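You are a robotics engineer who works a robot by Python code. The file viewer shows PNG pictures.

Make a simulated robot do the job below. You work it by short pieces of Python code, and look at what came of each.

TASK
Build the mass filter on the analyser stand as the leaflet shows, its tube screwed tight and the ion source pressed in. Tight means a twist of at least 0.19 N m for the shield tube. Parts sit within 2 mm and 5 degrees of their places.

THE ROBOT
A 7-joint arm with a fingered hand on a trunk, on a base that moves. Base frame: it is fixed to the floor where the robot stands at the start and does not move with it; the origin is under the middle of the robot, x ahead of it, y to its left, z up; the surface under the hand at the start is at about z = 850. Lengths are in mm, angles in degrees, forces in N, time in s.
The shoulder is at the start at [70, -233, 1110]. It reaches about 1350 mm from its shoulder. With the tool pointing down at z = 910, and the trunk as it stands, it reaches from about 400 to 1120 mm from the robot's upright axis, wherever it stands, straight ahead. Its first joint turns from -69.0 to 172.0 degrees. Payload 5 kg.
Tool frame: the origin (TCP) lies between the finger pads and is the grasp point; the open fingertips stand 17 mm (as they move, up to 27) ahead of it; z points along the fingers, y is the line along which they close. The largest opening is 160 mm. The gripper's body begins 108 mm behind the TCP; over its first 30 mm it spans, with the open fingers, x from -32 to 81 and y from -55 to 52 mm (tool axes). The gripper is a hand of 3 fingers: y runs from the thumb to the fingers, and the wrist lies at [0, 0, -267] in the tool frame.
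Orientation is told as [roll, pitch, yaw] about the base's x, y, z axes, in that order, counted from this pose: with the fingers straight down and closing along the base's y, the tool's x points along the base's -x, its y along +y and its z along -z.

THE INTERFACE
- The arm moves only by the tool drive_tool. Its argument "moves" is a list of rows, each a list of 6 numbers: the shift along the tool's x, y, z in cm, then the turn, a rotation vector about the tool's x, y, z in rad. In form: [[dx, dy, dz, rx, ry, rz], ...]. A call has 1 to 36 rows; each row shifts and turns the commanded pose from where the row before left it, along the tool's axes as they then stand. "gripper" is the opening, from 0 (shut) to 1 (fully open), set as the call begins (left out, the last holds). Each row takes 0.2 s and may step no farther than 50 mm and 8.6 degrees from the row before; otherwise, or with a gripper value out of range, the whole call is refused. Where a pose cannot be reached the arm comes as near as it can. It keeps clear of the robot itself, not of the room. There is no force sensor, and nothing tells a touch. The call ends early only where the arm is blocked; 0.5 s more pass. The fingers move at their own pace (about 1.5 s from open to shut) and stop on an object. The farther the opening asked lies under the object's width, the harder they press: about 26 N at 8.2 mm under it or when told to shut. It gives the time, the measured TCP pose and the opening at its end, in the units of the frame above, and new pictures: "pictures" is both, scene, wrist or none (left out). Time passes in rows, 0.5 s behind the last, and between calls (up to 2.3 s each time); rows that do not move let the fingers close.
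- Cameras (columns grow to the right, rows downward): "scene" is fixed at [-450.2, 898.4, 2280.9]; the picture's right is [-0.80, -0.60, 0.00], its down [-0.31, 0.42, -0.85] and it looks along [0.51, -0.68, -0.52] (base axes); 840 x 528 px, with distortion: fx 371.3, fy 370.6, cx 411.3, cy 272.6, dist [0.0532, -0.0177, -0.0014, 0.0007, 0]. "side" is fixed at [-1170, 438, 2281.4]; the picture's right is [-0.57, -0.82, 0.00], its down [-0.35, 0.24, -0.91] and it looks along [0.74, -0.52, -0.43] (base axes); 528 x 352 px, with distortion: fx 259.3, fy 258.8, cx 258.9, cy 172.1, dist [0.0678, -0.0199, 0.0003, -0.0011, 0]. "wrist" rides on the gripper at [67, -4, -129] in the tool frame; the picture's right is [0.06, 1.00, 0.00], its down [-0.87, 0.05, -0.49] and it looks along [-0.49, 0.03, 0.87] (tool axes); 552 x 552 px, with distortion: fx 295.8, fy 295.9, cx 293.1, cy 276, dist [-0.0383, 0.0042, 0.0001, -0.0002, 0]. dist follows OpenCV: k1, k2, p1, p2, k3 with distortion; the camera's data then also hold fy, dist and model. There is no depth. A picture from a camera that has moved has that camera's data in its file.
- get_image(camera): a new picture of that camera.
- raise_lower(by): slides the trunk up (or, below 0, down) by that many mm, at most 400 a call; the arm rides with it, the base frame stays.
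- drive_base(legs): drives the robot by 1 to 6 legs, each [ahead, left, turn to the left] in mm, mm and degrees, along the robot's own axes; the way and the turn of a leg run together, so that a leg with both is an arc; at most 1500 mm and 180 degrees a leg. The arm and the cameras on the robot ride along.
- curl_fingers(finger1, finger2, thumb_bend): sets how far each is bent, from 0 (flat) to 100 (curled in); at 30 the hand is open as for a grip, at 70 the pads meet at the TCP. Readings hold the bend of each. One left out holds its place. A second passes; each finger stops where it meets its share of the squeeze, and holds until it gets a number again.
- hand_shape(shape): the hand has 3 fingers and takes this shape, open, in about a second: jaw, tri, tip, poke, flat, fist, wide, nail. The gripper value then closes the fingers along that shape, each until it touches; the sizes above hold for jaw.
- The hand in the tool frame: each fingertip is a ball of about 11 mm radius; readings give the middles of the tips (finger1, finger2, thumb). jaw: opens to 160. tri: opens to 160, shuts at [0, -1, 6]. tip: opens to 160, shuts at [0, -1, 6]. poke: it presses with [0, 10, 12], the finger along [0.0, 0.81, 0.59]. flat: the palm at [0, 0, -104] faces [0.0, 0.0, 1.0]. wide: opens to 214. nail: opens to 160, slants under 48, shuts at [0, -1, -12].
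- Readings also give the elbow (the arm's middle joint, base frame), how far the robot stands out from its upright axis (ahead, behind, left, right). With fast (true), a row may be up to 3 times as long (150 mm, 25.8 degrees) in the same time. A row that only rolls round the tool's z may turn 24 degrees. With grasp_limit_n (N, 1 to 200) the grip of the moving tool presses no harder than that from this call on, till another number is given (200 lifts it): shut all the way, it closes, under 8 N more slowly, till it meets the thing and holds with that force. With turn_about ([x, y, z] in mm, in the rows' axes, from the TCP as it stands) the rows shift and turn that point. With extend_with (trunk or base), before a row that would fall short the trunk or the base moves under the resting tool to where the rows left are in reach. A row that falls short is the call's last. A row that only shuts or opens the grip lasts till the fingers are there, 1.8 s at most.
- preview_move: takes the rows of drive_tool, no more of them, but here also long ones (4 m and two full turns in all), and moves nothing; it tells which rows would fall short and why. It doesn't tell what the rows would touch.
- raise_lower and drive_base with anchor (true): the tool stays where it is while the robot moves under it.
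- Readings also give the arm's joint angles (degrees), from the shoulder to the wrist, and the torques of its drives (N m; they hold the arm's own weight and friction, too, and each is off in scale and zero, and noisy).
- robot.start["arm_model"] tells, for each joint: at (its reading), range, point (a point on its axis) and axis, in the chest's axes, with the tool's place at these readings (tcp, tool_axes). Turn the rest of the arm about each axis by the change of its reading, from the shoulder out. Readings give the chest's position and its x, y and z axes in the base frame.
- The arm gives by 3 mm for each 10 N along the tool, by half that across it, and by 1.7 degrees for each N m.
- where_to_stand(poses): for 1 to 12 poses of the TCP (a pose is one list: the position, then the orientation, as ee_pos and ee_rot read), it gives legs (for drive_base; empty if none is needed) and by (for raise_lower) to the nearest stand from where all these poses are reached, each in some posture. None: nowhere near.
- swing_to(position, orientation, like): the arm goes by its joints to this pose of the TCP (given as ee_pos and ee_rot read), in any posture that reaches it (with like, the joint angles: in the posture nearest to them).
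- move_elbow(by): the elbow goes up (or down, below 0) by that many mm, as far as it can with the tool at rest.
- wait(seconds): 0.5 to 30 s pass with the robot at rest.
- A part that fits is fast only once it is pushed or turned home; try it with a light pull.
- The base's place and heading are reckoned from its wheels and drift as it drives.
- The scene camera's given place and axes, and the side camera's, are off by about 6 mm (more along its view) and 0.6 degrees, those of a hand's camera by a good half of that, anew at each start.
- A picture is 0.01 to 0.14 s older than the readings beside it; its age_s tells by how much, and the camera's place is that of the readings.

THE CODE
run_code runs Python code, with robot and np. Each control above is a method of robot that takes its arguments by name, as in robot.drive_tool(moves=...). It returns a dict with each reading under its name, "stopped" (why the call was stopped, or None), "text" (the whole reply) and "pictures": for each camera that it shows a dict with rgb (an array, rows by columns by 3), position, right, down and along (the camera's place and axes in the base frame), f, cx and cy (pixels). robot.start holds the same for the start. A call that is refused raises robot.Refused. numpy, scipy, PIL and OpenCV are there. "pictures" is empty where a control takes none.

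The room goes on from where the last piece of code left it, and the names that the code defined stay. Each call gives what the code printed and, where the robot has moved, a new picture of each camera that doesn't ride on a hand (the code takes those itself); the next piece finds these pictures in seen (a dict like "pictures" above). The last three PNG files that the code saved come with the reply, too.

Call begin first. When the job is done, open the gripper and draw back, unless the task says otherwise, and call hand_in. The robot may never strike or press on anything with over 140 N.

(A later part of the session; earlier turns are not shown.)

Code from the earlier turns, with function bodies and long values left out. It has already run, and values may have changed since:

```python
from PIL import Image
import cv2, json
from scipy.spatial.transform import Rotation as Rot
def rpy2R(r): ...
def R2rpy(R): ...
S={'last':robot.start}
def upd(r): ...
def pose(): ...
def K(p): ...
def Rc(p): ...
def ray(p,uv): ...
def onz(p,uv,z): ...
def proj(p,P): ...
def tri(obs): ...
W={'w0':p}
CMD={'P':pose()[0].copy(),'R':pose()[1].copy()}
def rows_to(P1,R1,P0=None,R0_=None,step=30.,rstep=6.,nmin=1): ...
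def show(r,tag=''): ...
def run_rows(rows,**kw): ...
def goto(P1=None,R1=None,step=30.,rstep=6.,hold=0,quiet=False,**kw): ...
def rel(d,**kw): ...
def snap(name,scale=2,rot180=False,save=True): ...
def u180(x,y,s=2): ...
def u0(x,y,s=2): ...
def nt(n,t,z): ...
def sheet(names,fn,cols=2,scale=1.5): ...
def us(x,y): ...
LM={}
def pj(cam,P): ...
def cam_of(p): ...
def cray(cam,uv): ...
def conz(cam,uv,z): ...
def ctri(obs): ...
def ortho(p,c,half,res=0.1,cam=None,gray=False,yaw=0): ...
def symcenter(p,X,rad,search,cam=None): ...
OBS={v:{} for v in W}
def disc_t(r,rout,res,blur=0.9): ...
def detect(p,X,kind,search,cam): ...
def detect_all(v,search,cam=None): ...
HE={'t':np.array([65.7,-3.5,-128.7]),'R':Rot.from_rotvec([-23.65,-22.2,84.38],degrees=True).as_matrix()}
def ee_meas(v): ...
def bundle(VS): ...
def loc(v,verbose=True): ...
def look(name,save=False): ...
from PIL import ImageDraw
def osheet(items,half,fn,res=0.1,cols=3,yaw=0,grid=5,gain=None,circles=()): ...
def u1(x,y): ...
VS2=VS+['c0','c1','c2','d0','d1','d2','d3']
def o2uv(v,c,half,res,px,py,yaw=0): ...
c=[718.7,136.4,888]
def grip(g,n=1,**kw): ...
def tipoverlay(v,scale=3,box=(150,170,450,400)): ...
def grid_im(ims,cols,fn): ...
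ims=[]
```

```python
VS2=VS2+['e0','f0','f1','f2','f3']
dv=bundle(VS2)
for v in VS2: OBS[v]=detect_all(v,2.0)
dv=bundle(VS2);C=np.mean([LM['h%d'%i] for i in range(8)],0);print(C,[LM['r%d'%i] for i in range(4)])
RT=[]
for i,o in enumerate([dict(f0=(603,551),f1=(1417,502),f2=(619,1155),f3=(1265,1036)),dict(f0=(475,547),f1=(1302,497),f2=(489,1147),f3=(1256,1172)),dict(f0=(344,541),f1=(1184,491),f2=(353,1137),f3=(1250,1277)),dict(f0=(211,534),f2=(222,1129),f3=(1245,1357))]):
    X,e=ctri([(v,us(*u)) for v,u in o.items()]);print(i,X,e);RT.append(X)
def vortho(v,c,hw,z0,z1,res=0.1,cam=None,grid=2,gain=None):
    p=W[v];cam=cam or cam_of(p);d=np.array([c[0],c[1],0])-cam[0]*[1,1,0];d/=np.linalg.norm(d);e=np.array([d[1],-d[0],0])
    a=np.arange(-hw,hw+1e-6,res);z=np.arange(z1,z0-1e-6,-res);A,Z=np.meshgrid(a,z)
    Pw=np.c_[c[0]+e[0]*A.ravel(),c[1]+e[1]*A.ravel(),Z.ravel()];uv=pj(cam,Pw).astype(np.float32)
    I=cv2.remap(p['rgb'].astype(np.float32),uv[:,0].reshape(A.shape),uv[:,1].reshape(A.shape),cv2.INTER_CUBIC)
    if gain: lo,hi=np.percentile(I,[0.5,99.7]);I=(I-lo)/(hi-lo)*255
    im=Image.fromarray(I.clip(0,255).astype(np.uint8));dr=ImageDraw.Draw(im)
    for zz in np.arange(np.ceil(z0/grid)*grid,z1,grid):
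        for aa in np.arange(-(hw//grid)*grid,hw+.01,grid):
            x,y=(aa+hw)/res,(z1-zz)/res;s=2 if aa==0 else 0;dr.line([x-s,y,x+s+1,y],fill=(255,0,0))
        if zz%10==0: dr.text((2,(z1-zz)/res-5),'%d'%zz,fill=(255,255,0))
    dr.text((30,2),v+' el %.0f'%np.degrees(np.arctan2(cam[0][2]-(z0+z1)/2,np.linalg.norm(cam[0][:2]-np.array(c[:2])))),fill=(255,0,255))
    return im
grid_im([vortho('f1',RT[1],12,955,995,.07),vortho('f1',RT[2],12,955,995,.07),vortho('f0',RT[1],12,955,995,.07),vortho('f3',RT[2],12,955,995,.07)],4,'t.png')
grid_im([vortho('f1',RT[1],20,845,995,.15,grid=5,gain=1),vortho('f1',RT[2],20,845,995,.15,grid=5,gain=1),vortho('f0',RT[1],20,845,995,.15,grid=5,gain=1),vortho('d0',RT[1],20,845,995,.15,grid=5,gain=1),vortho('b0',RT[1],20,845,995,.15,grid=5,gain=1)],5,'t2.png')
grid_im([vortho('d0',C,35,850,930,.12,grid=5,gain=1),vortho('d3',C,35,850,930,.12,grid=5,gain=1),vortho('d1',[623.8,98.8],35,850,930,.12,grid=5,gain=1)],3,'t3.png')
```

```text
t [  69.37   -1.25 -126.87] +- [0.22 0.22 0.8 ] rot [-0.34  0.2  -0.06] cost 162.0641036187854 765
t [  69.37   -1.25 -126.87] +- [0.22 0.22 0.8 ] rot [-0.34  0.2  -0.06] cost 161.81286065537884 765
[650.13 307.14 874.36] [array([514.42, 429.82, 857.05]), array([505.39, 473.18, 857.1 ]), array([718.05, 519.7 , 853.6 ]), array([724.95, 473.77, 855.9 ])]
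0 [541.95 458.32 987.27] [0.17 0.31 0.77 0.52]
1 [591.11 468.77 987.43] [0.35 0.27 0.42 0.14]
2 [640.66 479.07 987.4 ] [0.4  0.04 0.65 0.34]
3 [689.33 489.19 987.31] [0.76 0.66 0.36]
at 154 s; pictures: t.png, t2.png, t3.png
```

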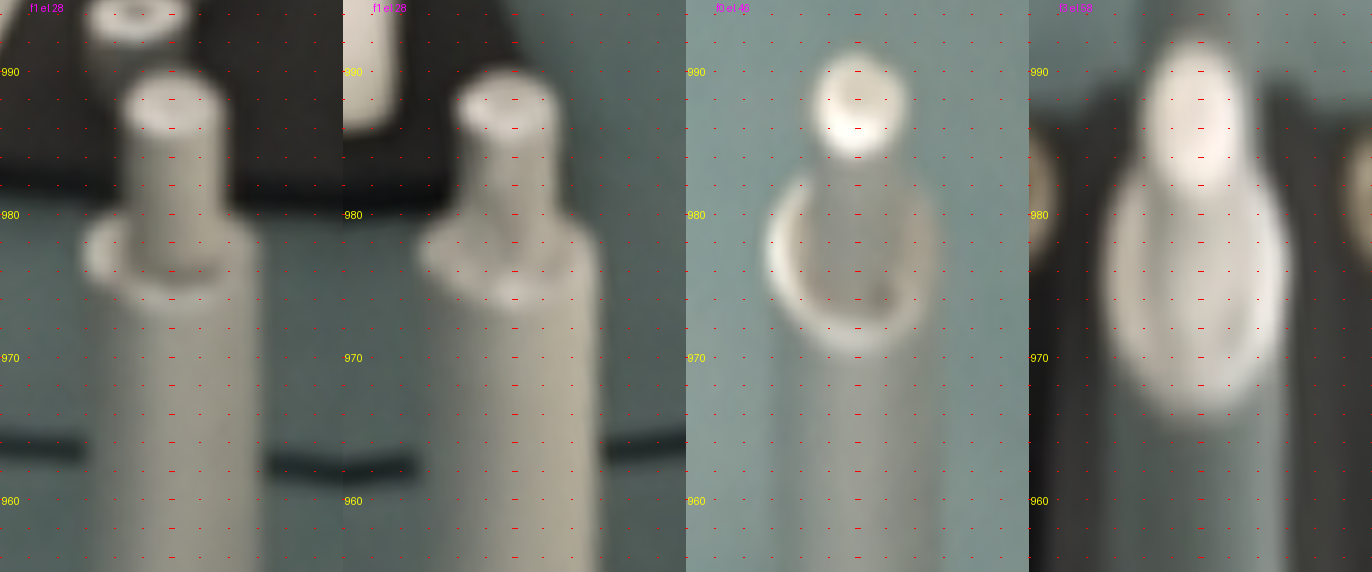

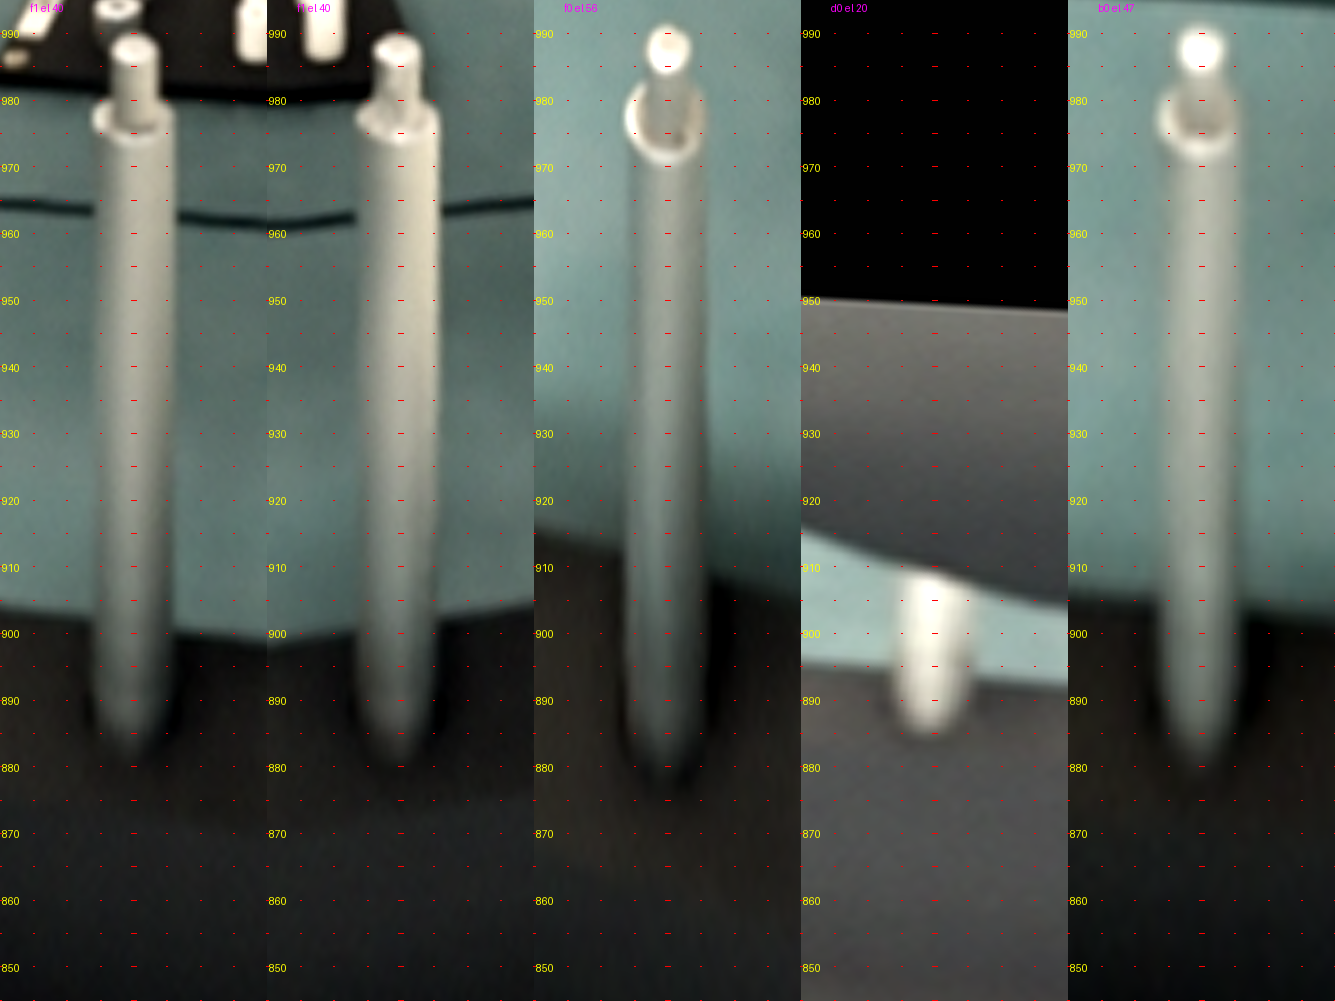

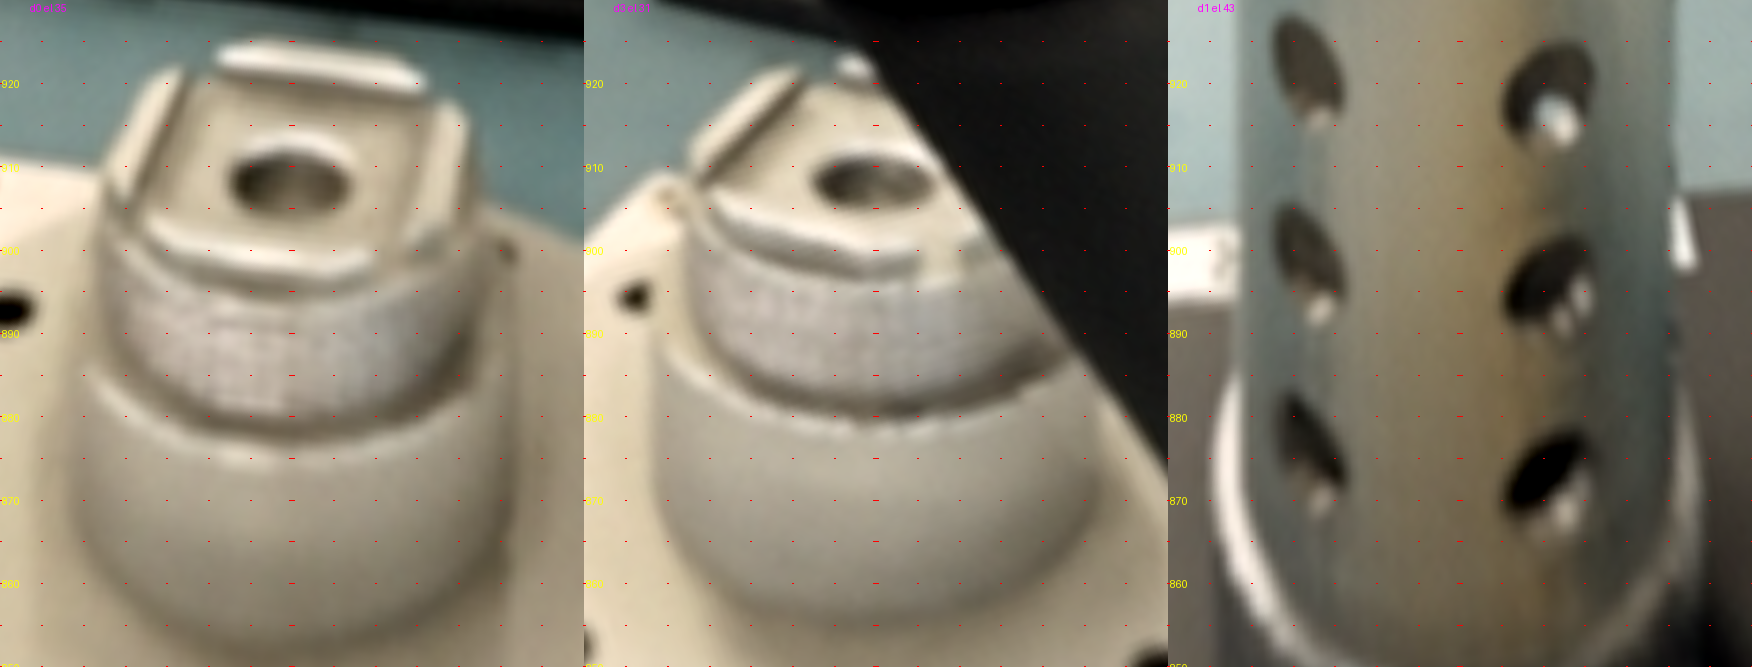

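```python
goto([650,307,1040],[0,0,12]);goto([650,307,960],[0,0,12],hold=3)
P0_,R0m=look('m')
prev=P0_
for d in [[.5,0,0],[.5,0,0],[-.5,0,0],[-.5,0,0],[0,.5,0],[0,.5,0],[0,-1,0],[0,0,-1],[0,0,-1],[0,0,-3],[0,0,-10],[0,0,15],[0,0,0],[0,0,0],[2,0,0],[-2,0,0]]:
    r=rel(d,quiet=True,hold=1);snap('m',save=False);P,R=loc('m',False)
    print(d,'moved',P-prev,'off',P-CMD['P'],R2rpy(R),'read-vis',np.array(r['ee_pos'])-P);prev=P
```

```text
t 155.8 pos [646.7, 308.6, 1039.6] rot [0.0, 0.1, 12.2] w 95.1 err [-3.3  1.6 -0.4] [-0.02  0.1   0.2 ] 
 t 157.1 pos [647.1, 308.6, 957.1] rot [0.0, 0.1, 12.2] w 95.1 err [-2.9  1.6 -2.9] [-0.02  0.1   0.2 ] 
 loc m TCP [646.84 308.27 957.66] [-0.09  0.11 12.22] vs cmd [-3.16  1.27 -2.34] hhhhhhhhtr px 0.05
[0.5, 0, 0] moved [ 0.9   0.23 -0.08] off [-2.76  1.49 -2.41] [ 0.01  0.15 12.22] read-vis [-1.24  0.51  1.31]
[0.5, 0, 0] moved [ 0.71  0.07 -0.02] off [-2.55  1.56 -2.44] [-0.04  0.1  12.24] read-vis [ 0.65 -0.76  0.54]
[-0.5, 0, 0] moved [-0.47  0.19 -0.73] off [-2.51  1.74 -3.16] [-0.04  0.1  12.2 ] read-vis [-1.09  1.06 -0.04]
[-0.5, 0, 0] moved [-0.13 -0.57  0.52] off [-2.14  1.17 -2.64] [-0.06  0.09 12.21] read-vis [-0.66 -0.37  0.24]
[0, 0.5, 0] moved [-0.07  0.43  0.34] off [-2.21  1.1  -2.3 ] [-0.04  0.11 12.21] read-vis [0.01 0.4  0.3 ]
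[0, 0.5, 0] moved [0.11 0.28 0.28] off [-2.1   0.88 -2.02] [-0.03  0.09 12.21] read-vis [0.   0.12 0.02]
[0, -1, 0] moved [-0.26 -1.05 -0.17] off [-2.36  0.82 -2.19] [-0.04  0.07 12.22] read-vis [ 0.16 -1.12  0.89]
[0, 0, -1] moved [-0.75  0.13 -0.79] off [-3.11  0.96 -1.98] [-0.08  0.11 12.22] read-vis [ 0.51 -0.06 -0.52]
[0, 0, -1] moved [-0.04  0.45 -0.61] off [-3.16  1.41 -1.59] [-0.06  0.07 12.22] read-vis [-0.74  0.09 -0.81]
[0, 0, -3] moved [ 0.65 -0.02 -3.16] off [-2.51  1.38 -1.74] [ 0.01  0.12 12.22] read-vis [-0.29  0.82 -0.36]
[0, 0, -10] moved [ -0.14  -0.45 -10.12] off [-2.65  0.93 -1.87] [-0.04  0.16 12.23] read-vis [-0.85  0.47 -0.03]
[0, 0, 15] moved [-0.97  0.05 15.21] off [-3.62  0.98 -1.65] [-0.05  0.11 12.22] read-vis [-0.28 -0.48  0.55]
[0, 0, 0] moved [ 0.06 -0.3   0.19] off [-3.56  0.69 -1.46] [-0.02  0.13 12.21] read-vis [-0.54 -0.29  0.66]
[0, 0, 0] moved [ 0.1   0.04 -0.09] off [-3.45  0.72 -1.55] [-0.    0.11 12.21] read-vis [-0.65 -0.22  0.65]
[2, 0, 0] moved [2.42 0.06 0.17] off [-3.03  0.78 -1.38] [-0.06  0.14 12.23] read-vis [ 1.03 -0.68  0.38]
[-2, 0, 0] moved [-1.39 -0.32 -0.89] off [-2.42  0.46 -2.27] [-0.08  0.05 12.21] read-vis [-0.28  1.04 -0.73]
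at 167 s; pictures: scene, side
```

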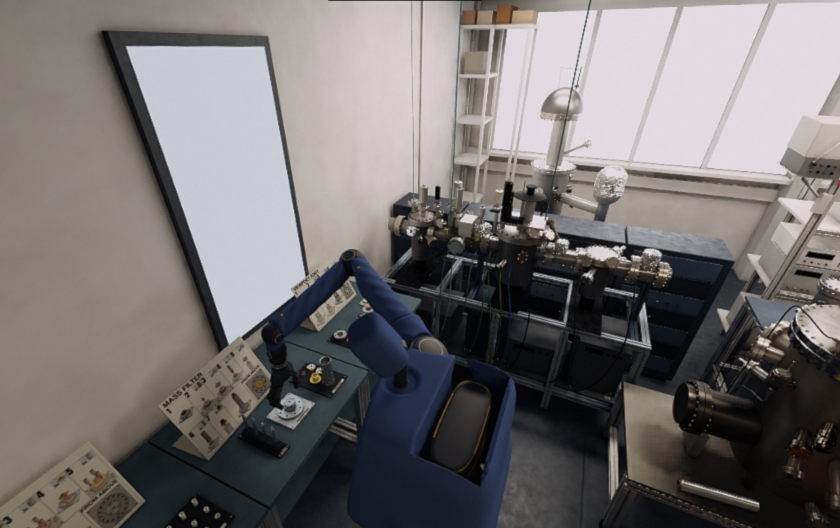

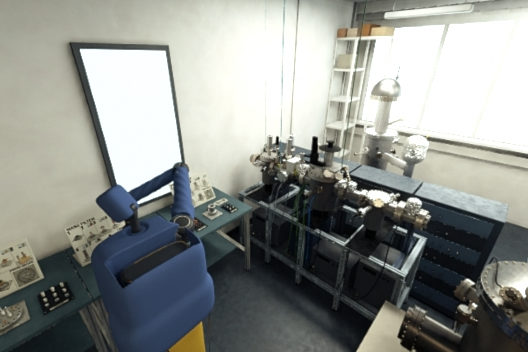

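```python
goto([650,307,1040],[0,0,12])
ims=[]
for f1,f2,th in[(45,55,55),(45,60,60),(45,63,63),(45,66,66),(45,68,68),(45,70,70),(45,73,73),(45,76,76),(45,60,60)]:
    r=upd(robot.curl_fingers(finger1=f1,finger2=f2,thumb_bend=th)); r=upd(robot.wait(seconds=0.5))
    print((f1,f2,th),r['width'],r['bend'],r['fingertips'],r['shape']);n='cf%d'%f2;snap(n,save=False);ims.append(tipoverlay(n,scale=2,box=(170,190,430,390)))
grid_im(ims,3,'t.png')
r=rel([0,0,5]);print(r['bend'],r['fingertips'])
```

```text
t 167.6 pos [646.2, 307.7, 1038.8] rot [0.0, 0.0, 12.2] w 95.1 err [-3.8  0.7 -1.2] [0.  0.  0.2] 
(45, 55, 55) 88.1 [45.0, 55.0, 55.0] [[14.5, 60.2, 6.8], [-14.8, 41.2, 6.9], [-0.2, -42.0, 4.3]] fingers
(45, 60, 60) 78.6 [45.0, 60.0, 60.0] [[14.5, 60.2, 6.8], [-14.4, 30.6, 7.0], [0.2, -32.3, 4.5]] fingers
(45, 63, 63) 72.1 [45.0, 63.0, 63.0] [[14.5, 60.2, 6.8], [-15.3, 24.2, 7.3], [-0.7, -26.0, 5.7]] fingers
(45, 66, 66) 66.2 [45.0, 66.0, 66.0] [[14.5, 60.2, 6.8], [-14.7, 18.9, 7.6], [0.1, -20.1, 5.3]] fingers
(45, 68, 68) 62.8 [45.0, 68.0, 67.0] [[14.5, 60.2, 6.8], [-15.0, 15.1, 7.2], [-0.3, -15.8, 4.7]] fingers
(45, 70, 70) 58.8 [45.0, 70.0, 69.0] [[14.5, 60.2, 6.8], [-14.3, 10.8, 6.7], [0.8, -12.3, 5.2]] fingers
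(45, 73, 73) 53.8 [45.0, 72.0, 72.0] [[14.5, 60.2, 6.8], [-15.4, 5.0, 2.9], [0.2, -6.9, 2.0]] fingers
(45, 76, 76) 51.2 [45.0, 73.0, 73.0] [[14.5, 60.2, 6.8], [-15.5, 6.5, 1.1], [0.0, -4.2, 0.7]] fingers
(45, 60, 60) 78.2 [45.0, 60.0, 60.0] [[14.5, 60.2, 6.8], [-15.2, 30.0, 7.0], [0.0, -32.1, 4.7]] fingers
 t 181.0 pos [645.9, 309.1, 1043.1] rot [0.0, 0.0, 12.2] w 78.2 err [-4.1  2.1 -1.9] [0.  0.  0.2] 
[45.0, 60.0, 60.0] [[14.5, 60.2, 6.8], [-15.2, 30.0, 7.0], [0.0, -32.1, 4.7]]
at 181 s; pictures: scene, side, t.png
```

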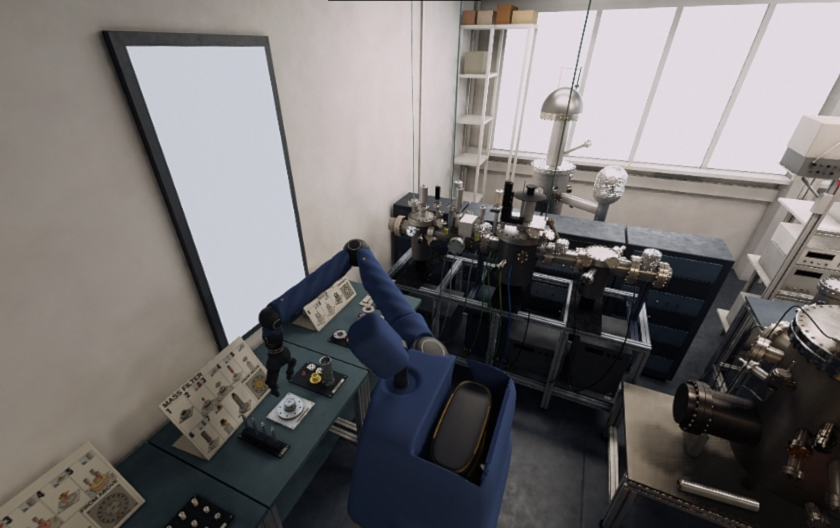

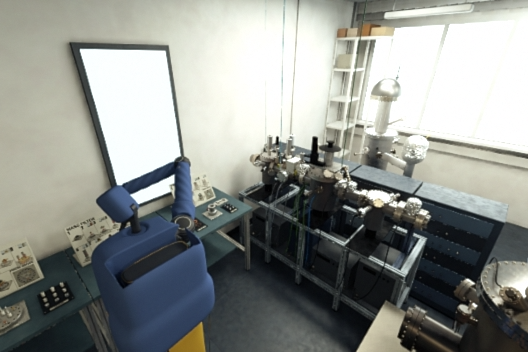

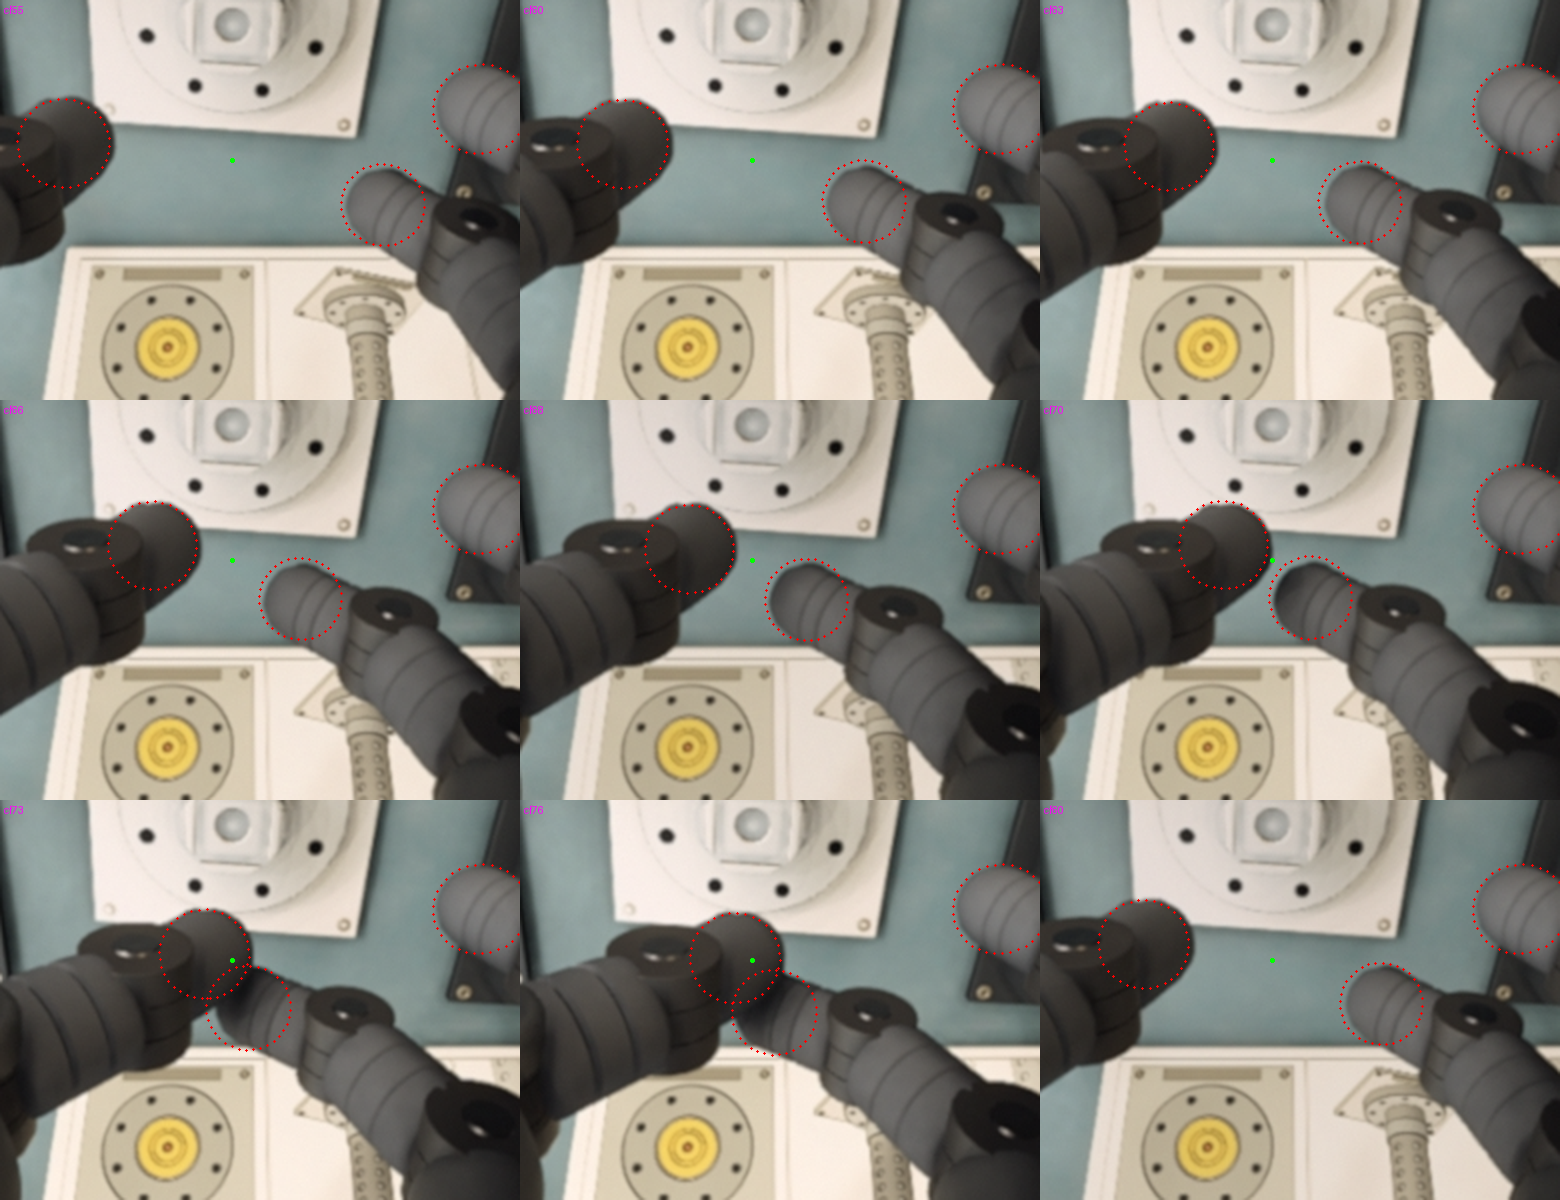

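```python
OFF={'d':np.array([-3,1,-1.5])}
def servo(Pt,Rt=None,tol=0.45,n=5,name='m',verbose=True,step=20.,first=True):
    Pt=np.array(Pt,float)
    if Rt is not None and np.shape(Rt)==(3,): Rt=rpy2R(Rt)
    if first: goto(Pt-OFF['d'],Rt,quiet=True,hold=2,step=step)
    for i in range(n):
        snap(name,save=False);P,R=loc(name,False);e=Pt-P;OFF['d']=0.5*OFF['d']+0.5*(P-CMD['P'])
        if np.abs(e).max()<tol or i==n-1: break
        goto(CMD['P']+e*0.85,quiet=True,hold=1)
    if verbose: print('servo',name,i,'err',-e,'rpy',R2rpy(R),''.join(k[0] for k in OBS[name]))
    return P,R
def curl(f1=None,f2=None,th=None,w=0):
    kw={k:float(v) for k,v in dict(finger1=f1,finger2=f2,thumb_bend=th).items() if v is not None}
    r=upd(robot.curl_fingers(**kw))
    if w: r=upd(robot.wait(seconds=w))
    print('curl',(f1,f2,th),r['bend'],r['fingertips'],r['stopped'] or '');return r
def circ(c,r,n=36,ax=(0,0,1)):
    ax=np.array(ax,float);ax/=np.linalg.norm(ax);e1=np.cross(ax,[0,1,0.01]);e1/=np.linalg.norm(e1);e2=np.cross(ax,e1);th=np.linspace(0,2*np.pi,n,endpoint=False)
    return np.array(c,float)+r*(np.outer(np.cos(th),e1)+np.outer(np.sin(th),e2))
def crop(v,ctr=(285,260),half=(90,90),scale=5,pts=(),gamma=1.0):
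    p=W[v];cx,cy=int(round(ctr[0])),int(round(ctr[1]));box=(cx-half[0],cy-half[1],cx+half[0],cy+half[1])
    a=p['rgb'] if gamma==1 else (255*(p['rgb']/255.)**gamma).astype(np.uint8)
    im=Image.fromarray(a).crop(box);im=im.resize((im.size[0]*scale,im.size[1]*scale),Image.BICUBIC);d=ImageDraw.Draw(im)
    cols=[(255,0,0),(0,0,255),(0,200,0),(255,0,255),(255,160,0)]
    for i,Q in enumerate(pts):
        for u in (pj(cam_of(p),Q)+.5-box[:2])*scale: d.rectangle([u[0]-.6,u[1]-.6,u[0]+.6,u[1]+.6],fill=cols[i%5])
    d.text((4,4),'%s box %s x%d'%(v,box,scale),fill=(255,0,255));return im
GP=np.array([-7.7,-0.1,6.])
Rg=rpy2R([0,0,12]);rod=RT[1].copy()
curl(45,62,62)
servo(np.r_[rod[:2],1012]-Rg@GP,Rg,name='g0',tol=0.8)
servo(np.r_[rod[:2],971.5]-Rg@GP,Rg,name='g1')
rp=[circ(rod,3.4),circ(rod-[0,0,10],6)]
grid_im([crop('g0',pts=rp,scale=4),crop('g1',pts=rp,scale=4)],2,'t.png');sheet(['g1'],'sh1.png',cols=1)
```

```text
curl (45, 62, 62) [45.0, 62.0, 62.0] [[14.5, 60.2, 6.8], [-14.5, 26.9, 7.0], [0.1, -27.6, 4.5]] 
servo g0 0 err [ 0.34 -0.13 -0.07] rpy [-0.04  0.07 12.21] hhhhhhhtrrr
servo g1 2 err [ 0.37  0.26 -0.11] rpy [-0.04  0.13 12.25] hhhhhr
at 187 s; pictures: scene, side, t.png, sh1.png
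```

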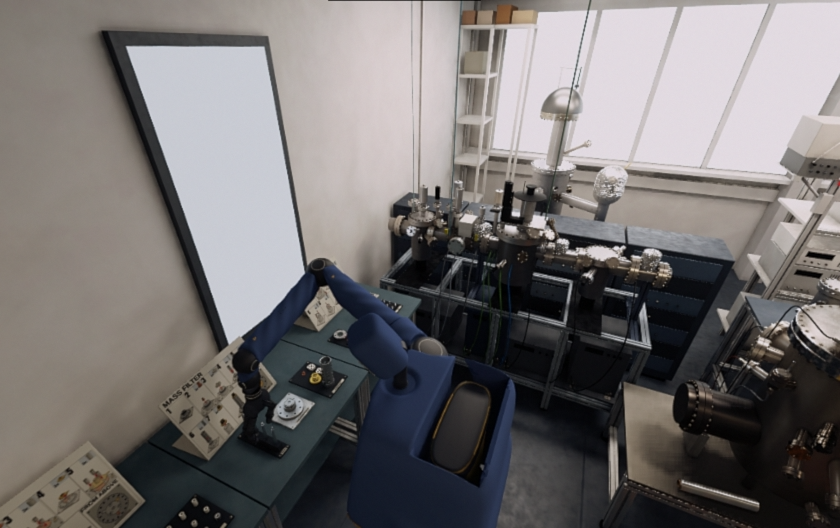

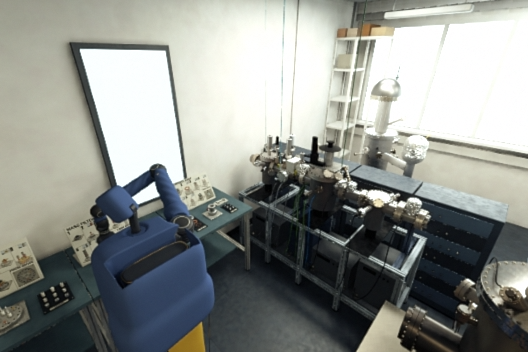

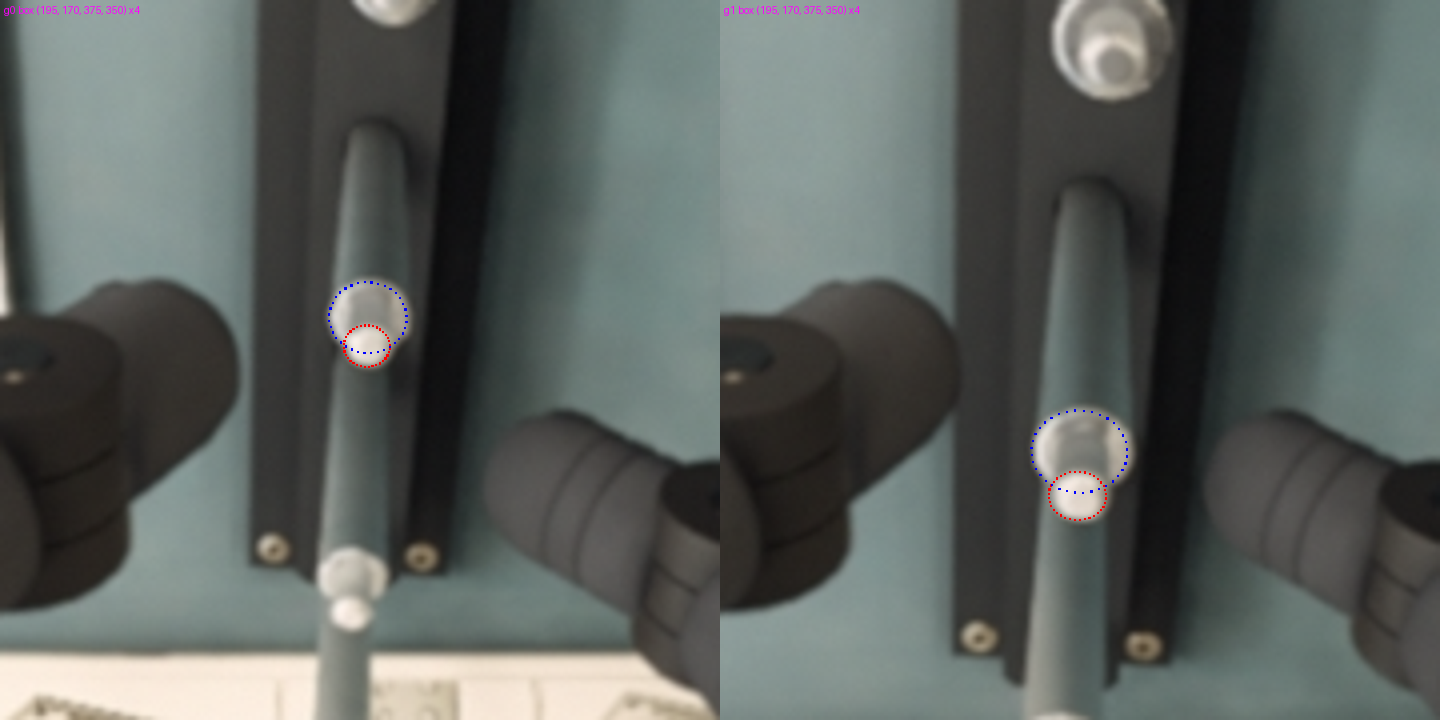

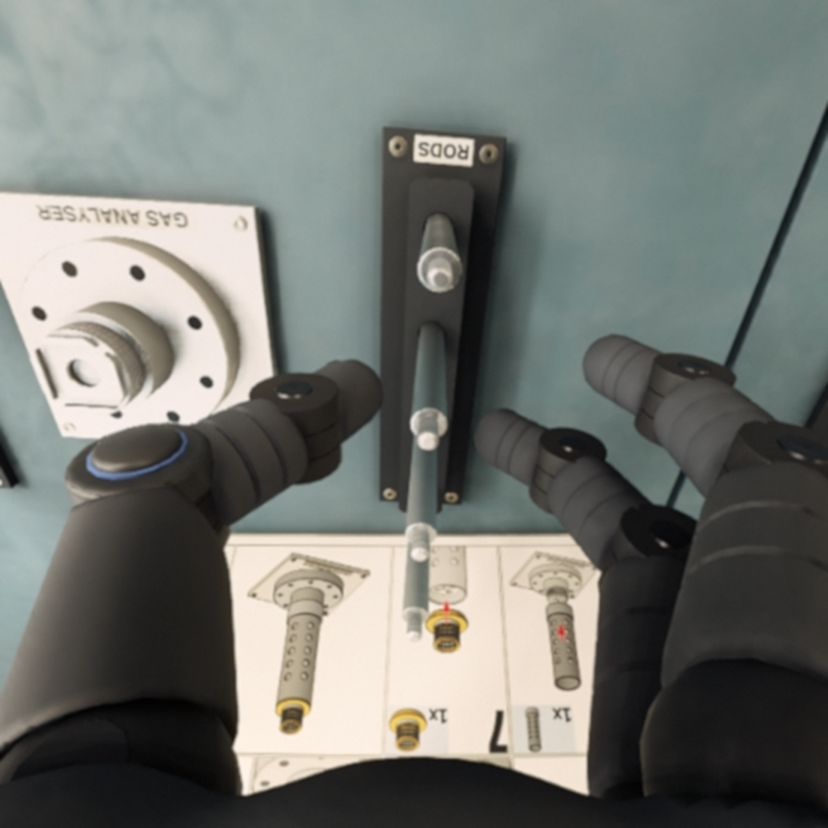

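```python
r=run_rows([[0.]*6],grasp_limit_n=15);print(r['bend'])
ims=[]
for b in(66,67.5,68.5,69.5,71,73):
    curl(None,b,b);n='h%.1f'%b;snap(n,save=False);loc(n,False);ims.append(crop(n,ctr=(285,275),half=(65,55),scale=4,pts=rp))
grid_im(ims,3,'t.png')
```

```text
[45.0, 62.0, 62.0]
curl (None, 66, 66) [45.0, 66.0, 66.0] [[14.5, 60.2, 6.8], [-15.3, 18.5, 7.0], [-0.6, -20.1, 5.0]] 
curl (None, 67.5, 67.5) [45.0, 67.0, 67.0] [[14.5, 60.2, 6.8], [-16.1, 18.0, 6.1], [0.0, -17.9, 5.4]] 
curl (None, 68.5, 68.5) [45.0, 68.0, 68.0] [[14.5, 60.2, 6.8], [-14.9, 15.3, 7.7], [0.2, -16.1, 5.6]] 
curl (None, 69.5, 69.5) [45.0, 69.0, 69.0] [[14.5, 60.2, 6.8], [-14.8, 12.5, 6.2], [-0.2, -14.3, 4.8]] 
curl (None, 71, 71) [45.0, 68.0, 70.0] [[14.5, 60.2, 6.8], [-14.9, 15.4, 6.8], [0.1, -9.1, 4.8]] 
curl (None, 73, 73) [45.0, 67.0, 71.0] [[14.5, 60.2, 6.8], [-15.1, 16.1, 8.2], [-0.1, -7.1, 2.6]]
at 193 s; pictures: scene, side, t.png
```

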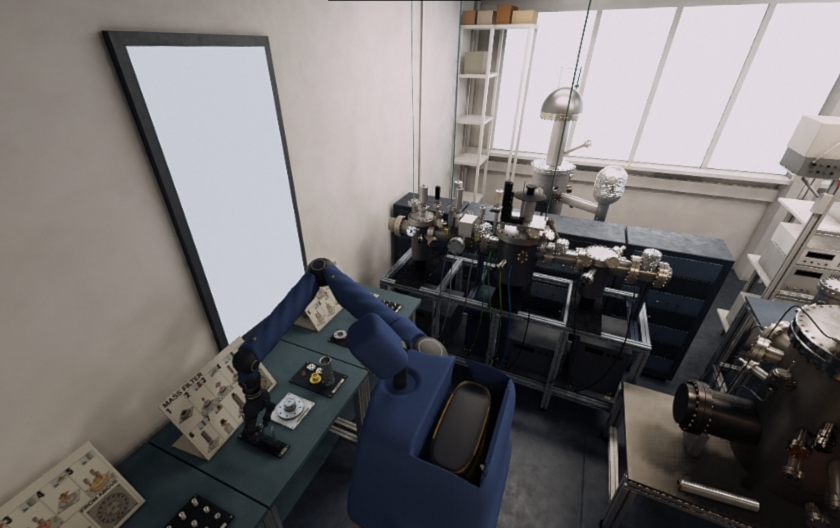

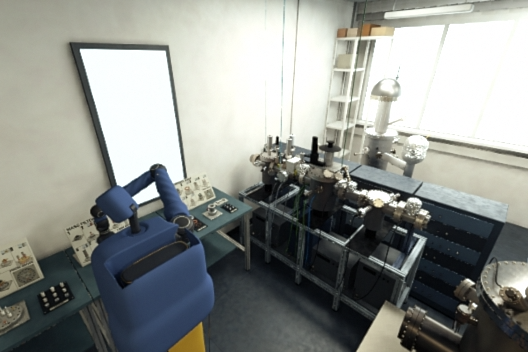

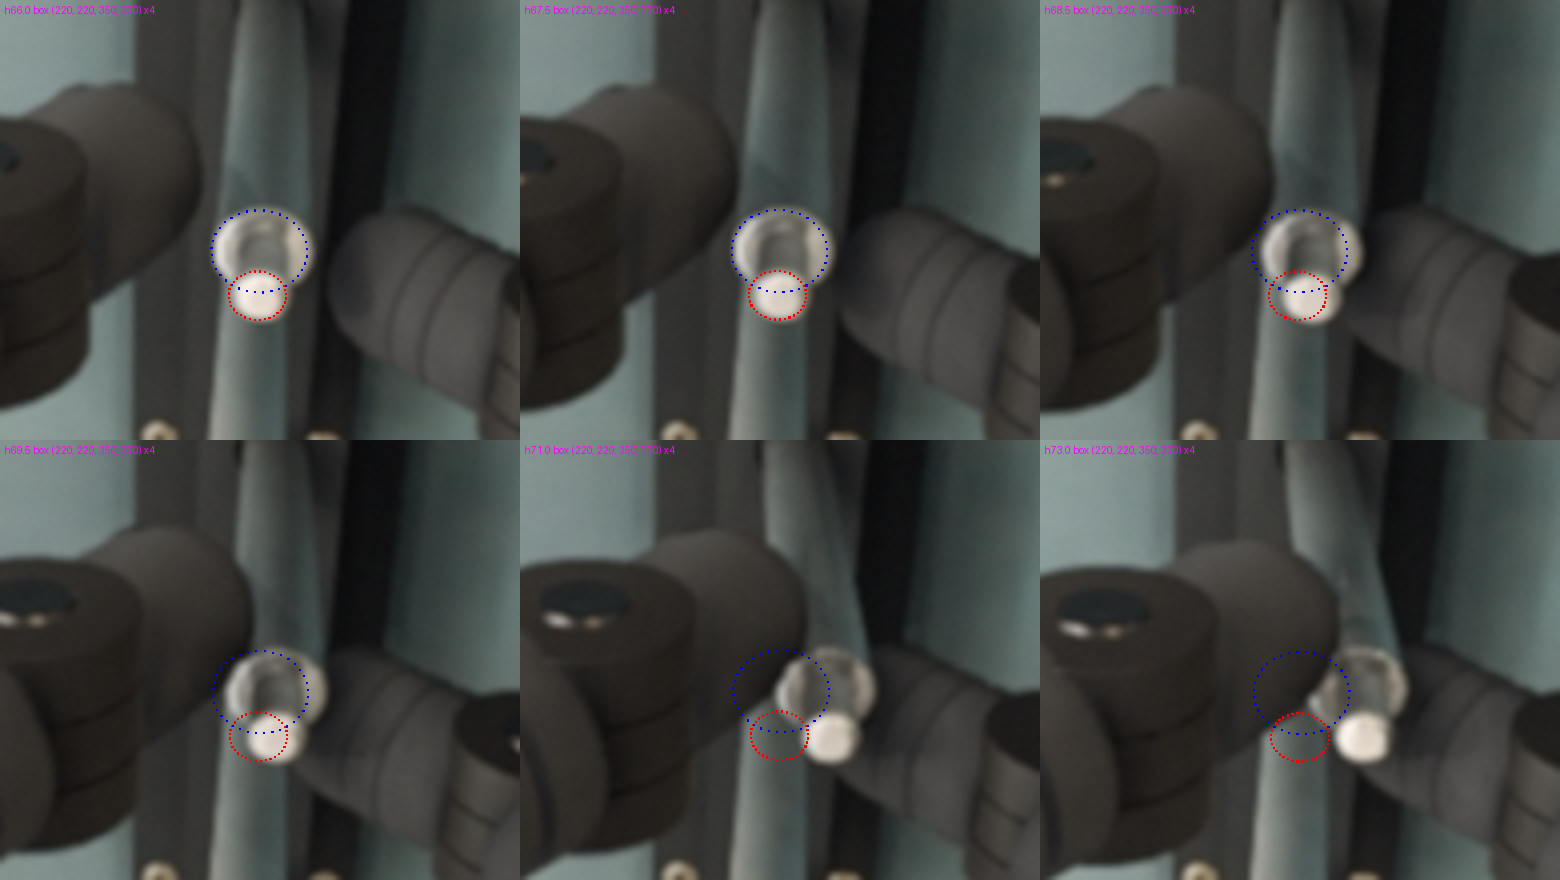

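```python
ims=[]
def st(n,pts=None,**kw):
    snap(n,save=False);P,R=loc(n,False);ims.append(crop(n,**{**dict(ctr=(285,275),half=(65,55),scale=4,pts=pts or rp),**kw}));return P,R
curl(None,66,66);st('i0')
curl(None,68,68);st('i1')
curl(None,70,68.5);st('i2')
curl(None,73,69);Pa,_=st('i3')
rel([0,0,12],step=4,hold=2);P,_=st('i4',pts=[q+[0,0,12] for q in rp]);print(P-Pa,S['last']['fingertips'])
upd(robot.wait(seconds=5));P,_=st('i5',pts=[q+[0,0,12] for q in rp]);print(P-Pa,S['last']['fingertips'])
grid_im(ims,3,'t.png')
```

```text
curl (None, 66, 66) [45.0, 67.0, 66.0] [[14.5, 60.2, 6.8], [-14.8, 17.7, 7.7], [0.2, -18.7, 3.5]] 
curl (None, 68, 68) [45.0, 68.0, 68.0] [[14.5, 60.2, 6.8], [-15.3, 14.8, 6.7], [-0.3, -15.5, 5.5]] 
curl (None, 70, 68.5) [45.0, 70.0, 68.0] [[14.5, 60.2, 6.8], [-15.2, 10.1, 5.9], [-0.3, -15.5, 5.5]] 
curl (None, 73, 69) [45.0, 74.0, 70.0] [[14.5, 60.2, 6.8], [-15.1, -0.6, 0.4], [-0.6, -12.8, 5.2]] 
 t 198.8 pos [585.1, 467.0, 988.7] rot [0.0, 0.1, 12.2] w 60.9 err [-2.19  1.71 -1.78] [-0.02  0.1   0.2 ] 
[-0.05  0.7  11.34] [[14.5, 60.2, 6.8], [-14.6, 4.2, 2.3], [0.1, -14.7, 4.8]]
[-0.02  0.18 11.11] [[14.5, 60.2, 6.8], [-14.6, 4.2, 2.3], [0.1, -14.7, 4.8]]
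at 204 s; pictures: scene, side, t.png
```

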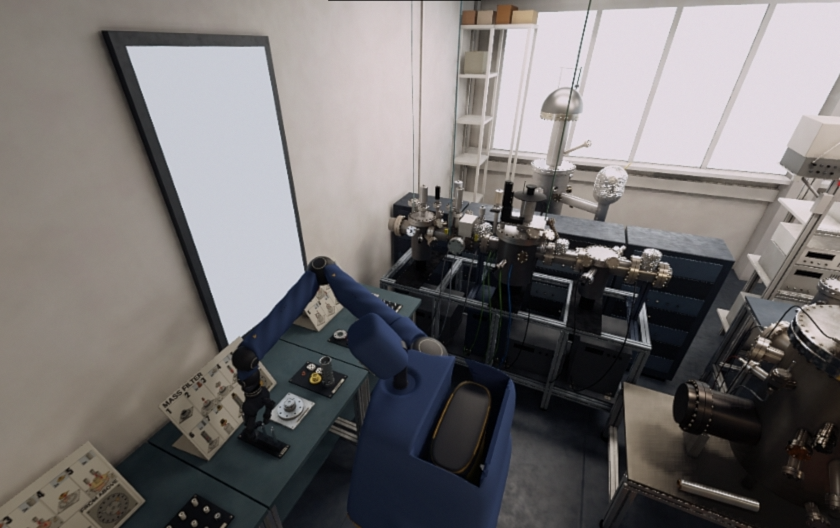

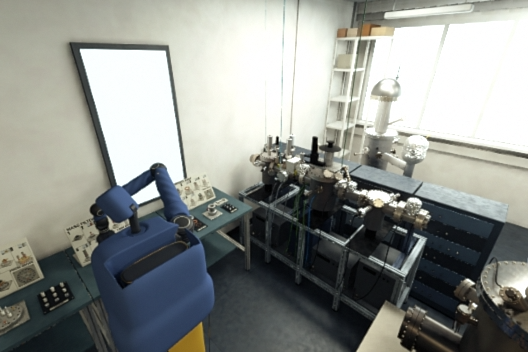

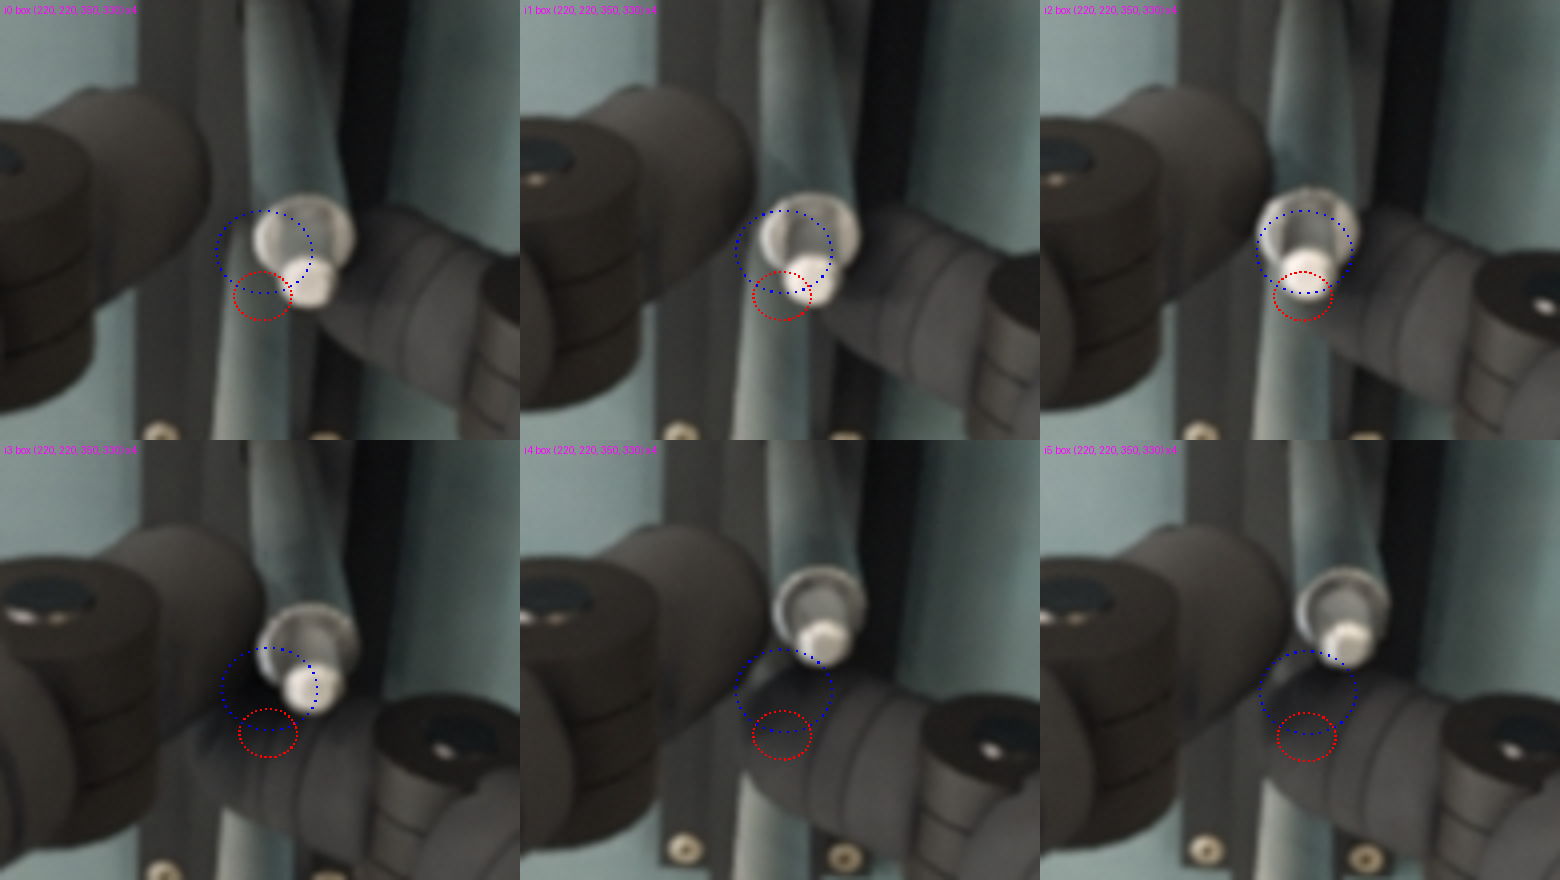

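```python
ims=[]
curl(None,62,62);P,R=st('j0')
def rodtop(v,guess,zt,search=6):
    # bright pin top by matched disc on the plane z=zt
    p=W[v];cam=cam_of(p);res=0.1;X=np.array([guess[0],guess[1],zt]);T,m=disc_t(3.2,4.6,res,0.6)
    I=ortho(p,X,4.6+search,res,cam,True);mm=m>0;Tz=(T-T[mm].mean())*m
    num=cv2.matchTemplate(I-I.mean(),Tz,cv2.TM_CCORR);i,j=np.unravel_index(np.argmax(num),num.shape);c0=(num.shape[0]-1)/2
    return X+[(i-c0)*res,(j-c0)*res,0]
rod=rodtop('j0',RT[1]+[-5,4,0],987.4,8);print(rod,rod-RT[1],R.T@(rod-P))
ims.append(crop('j0',ctr=(285,240),half=(65,55),scale=4,pts=[circ(rod,3.4),circ(rod-[0,0,10],6)],gamma=.6))
ims.append(crop('j0',ctr=(290,200),half=(65,55),scale=4,gamma=.5))
grid_im(ims,3,'t.png')
```

```text
curl (None, 62, 62) [45.0, 63.0, 62.0] [[14.5, 60.2, 6.8], [-15.3, 25.3, 7.2], [0.1, -27.6, 5.3]] 
[584.81 471.87 987.4 ] [-6.3   3.1  -0.03] [-1.45  5.12  1.31]
at 205 s; pictures: scene, side, t.png
```

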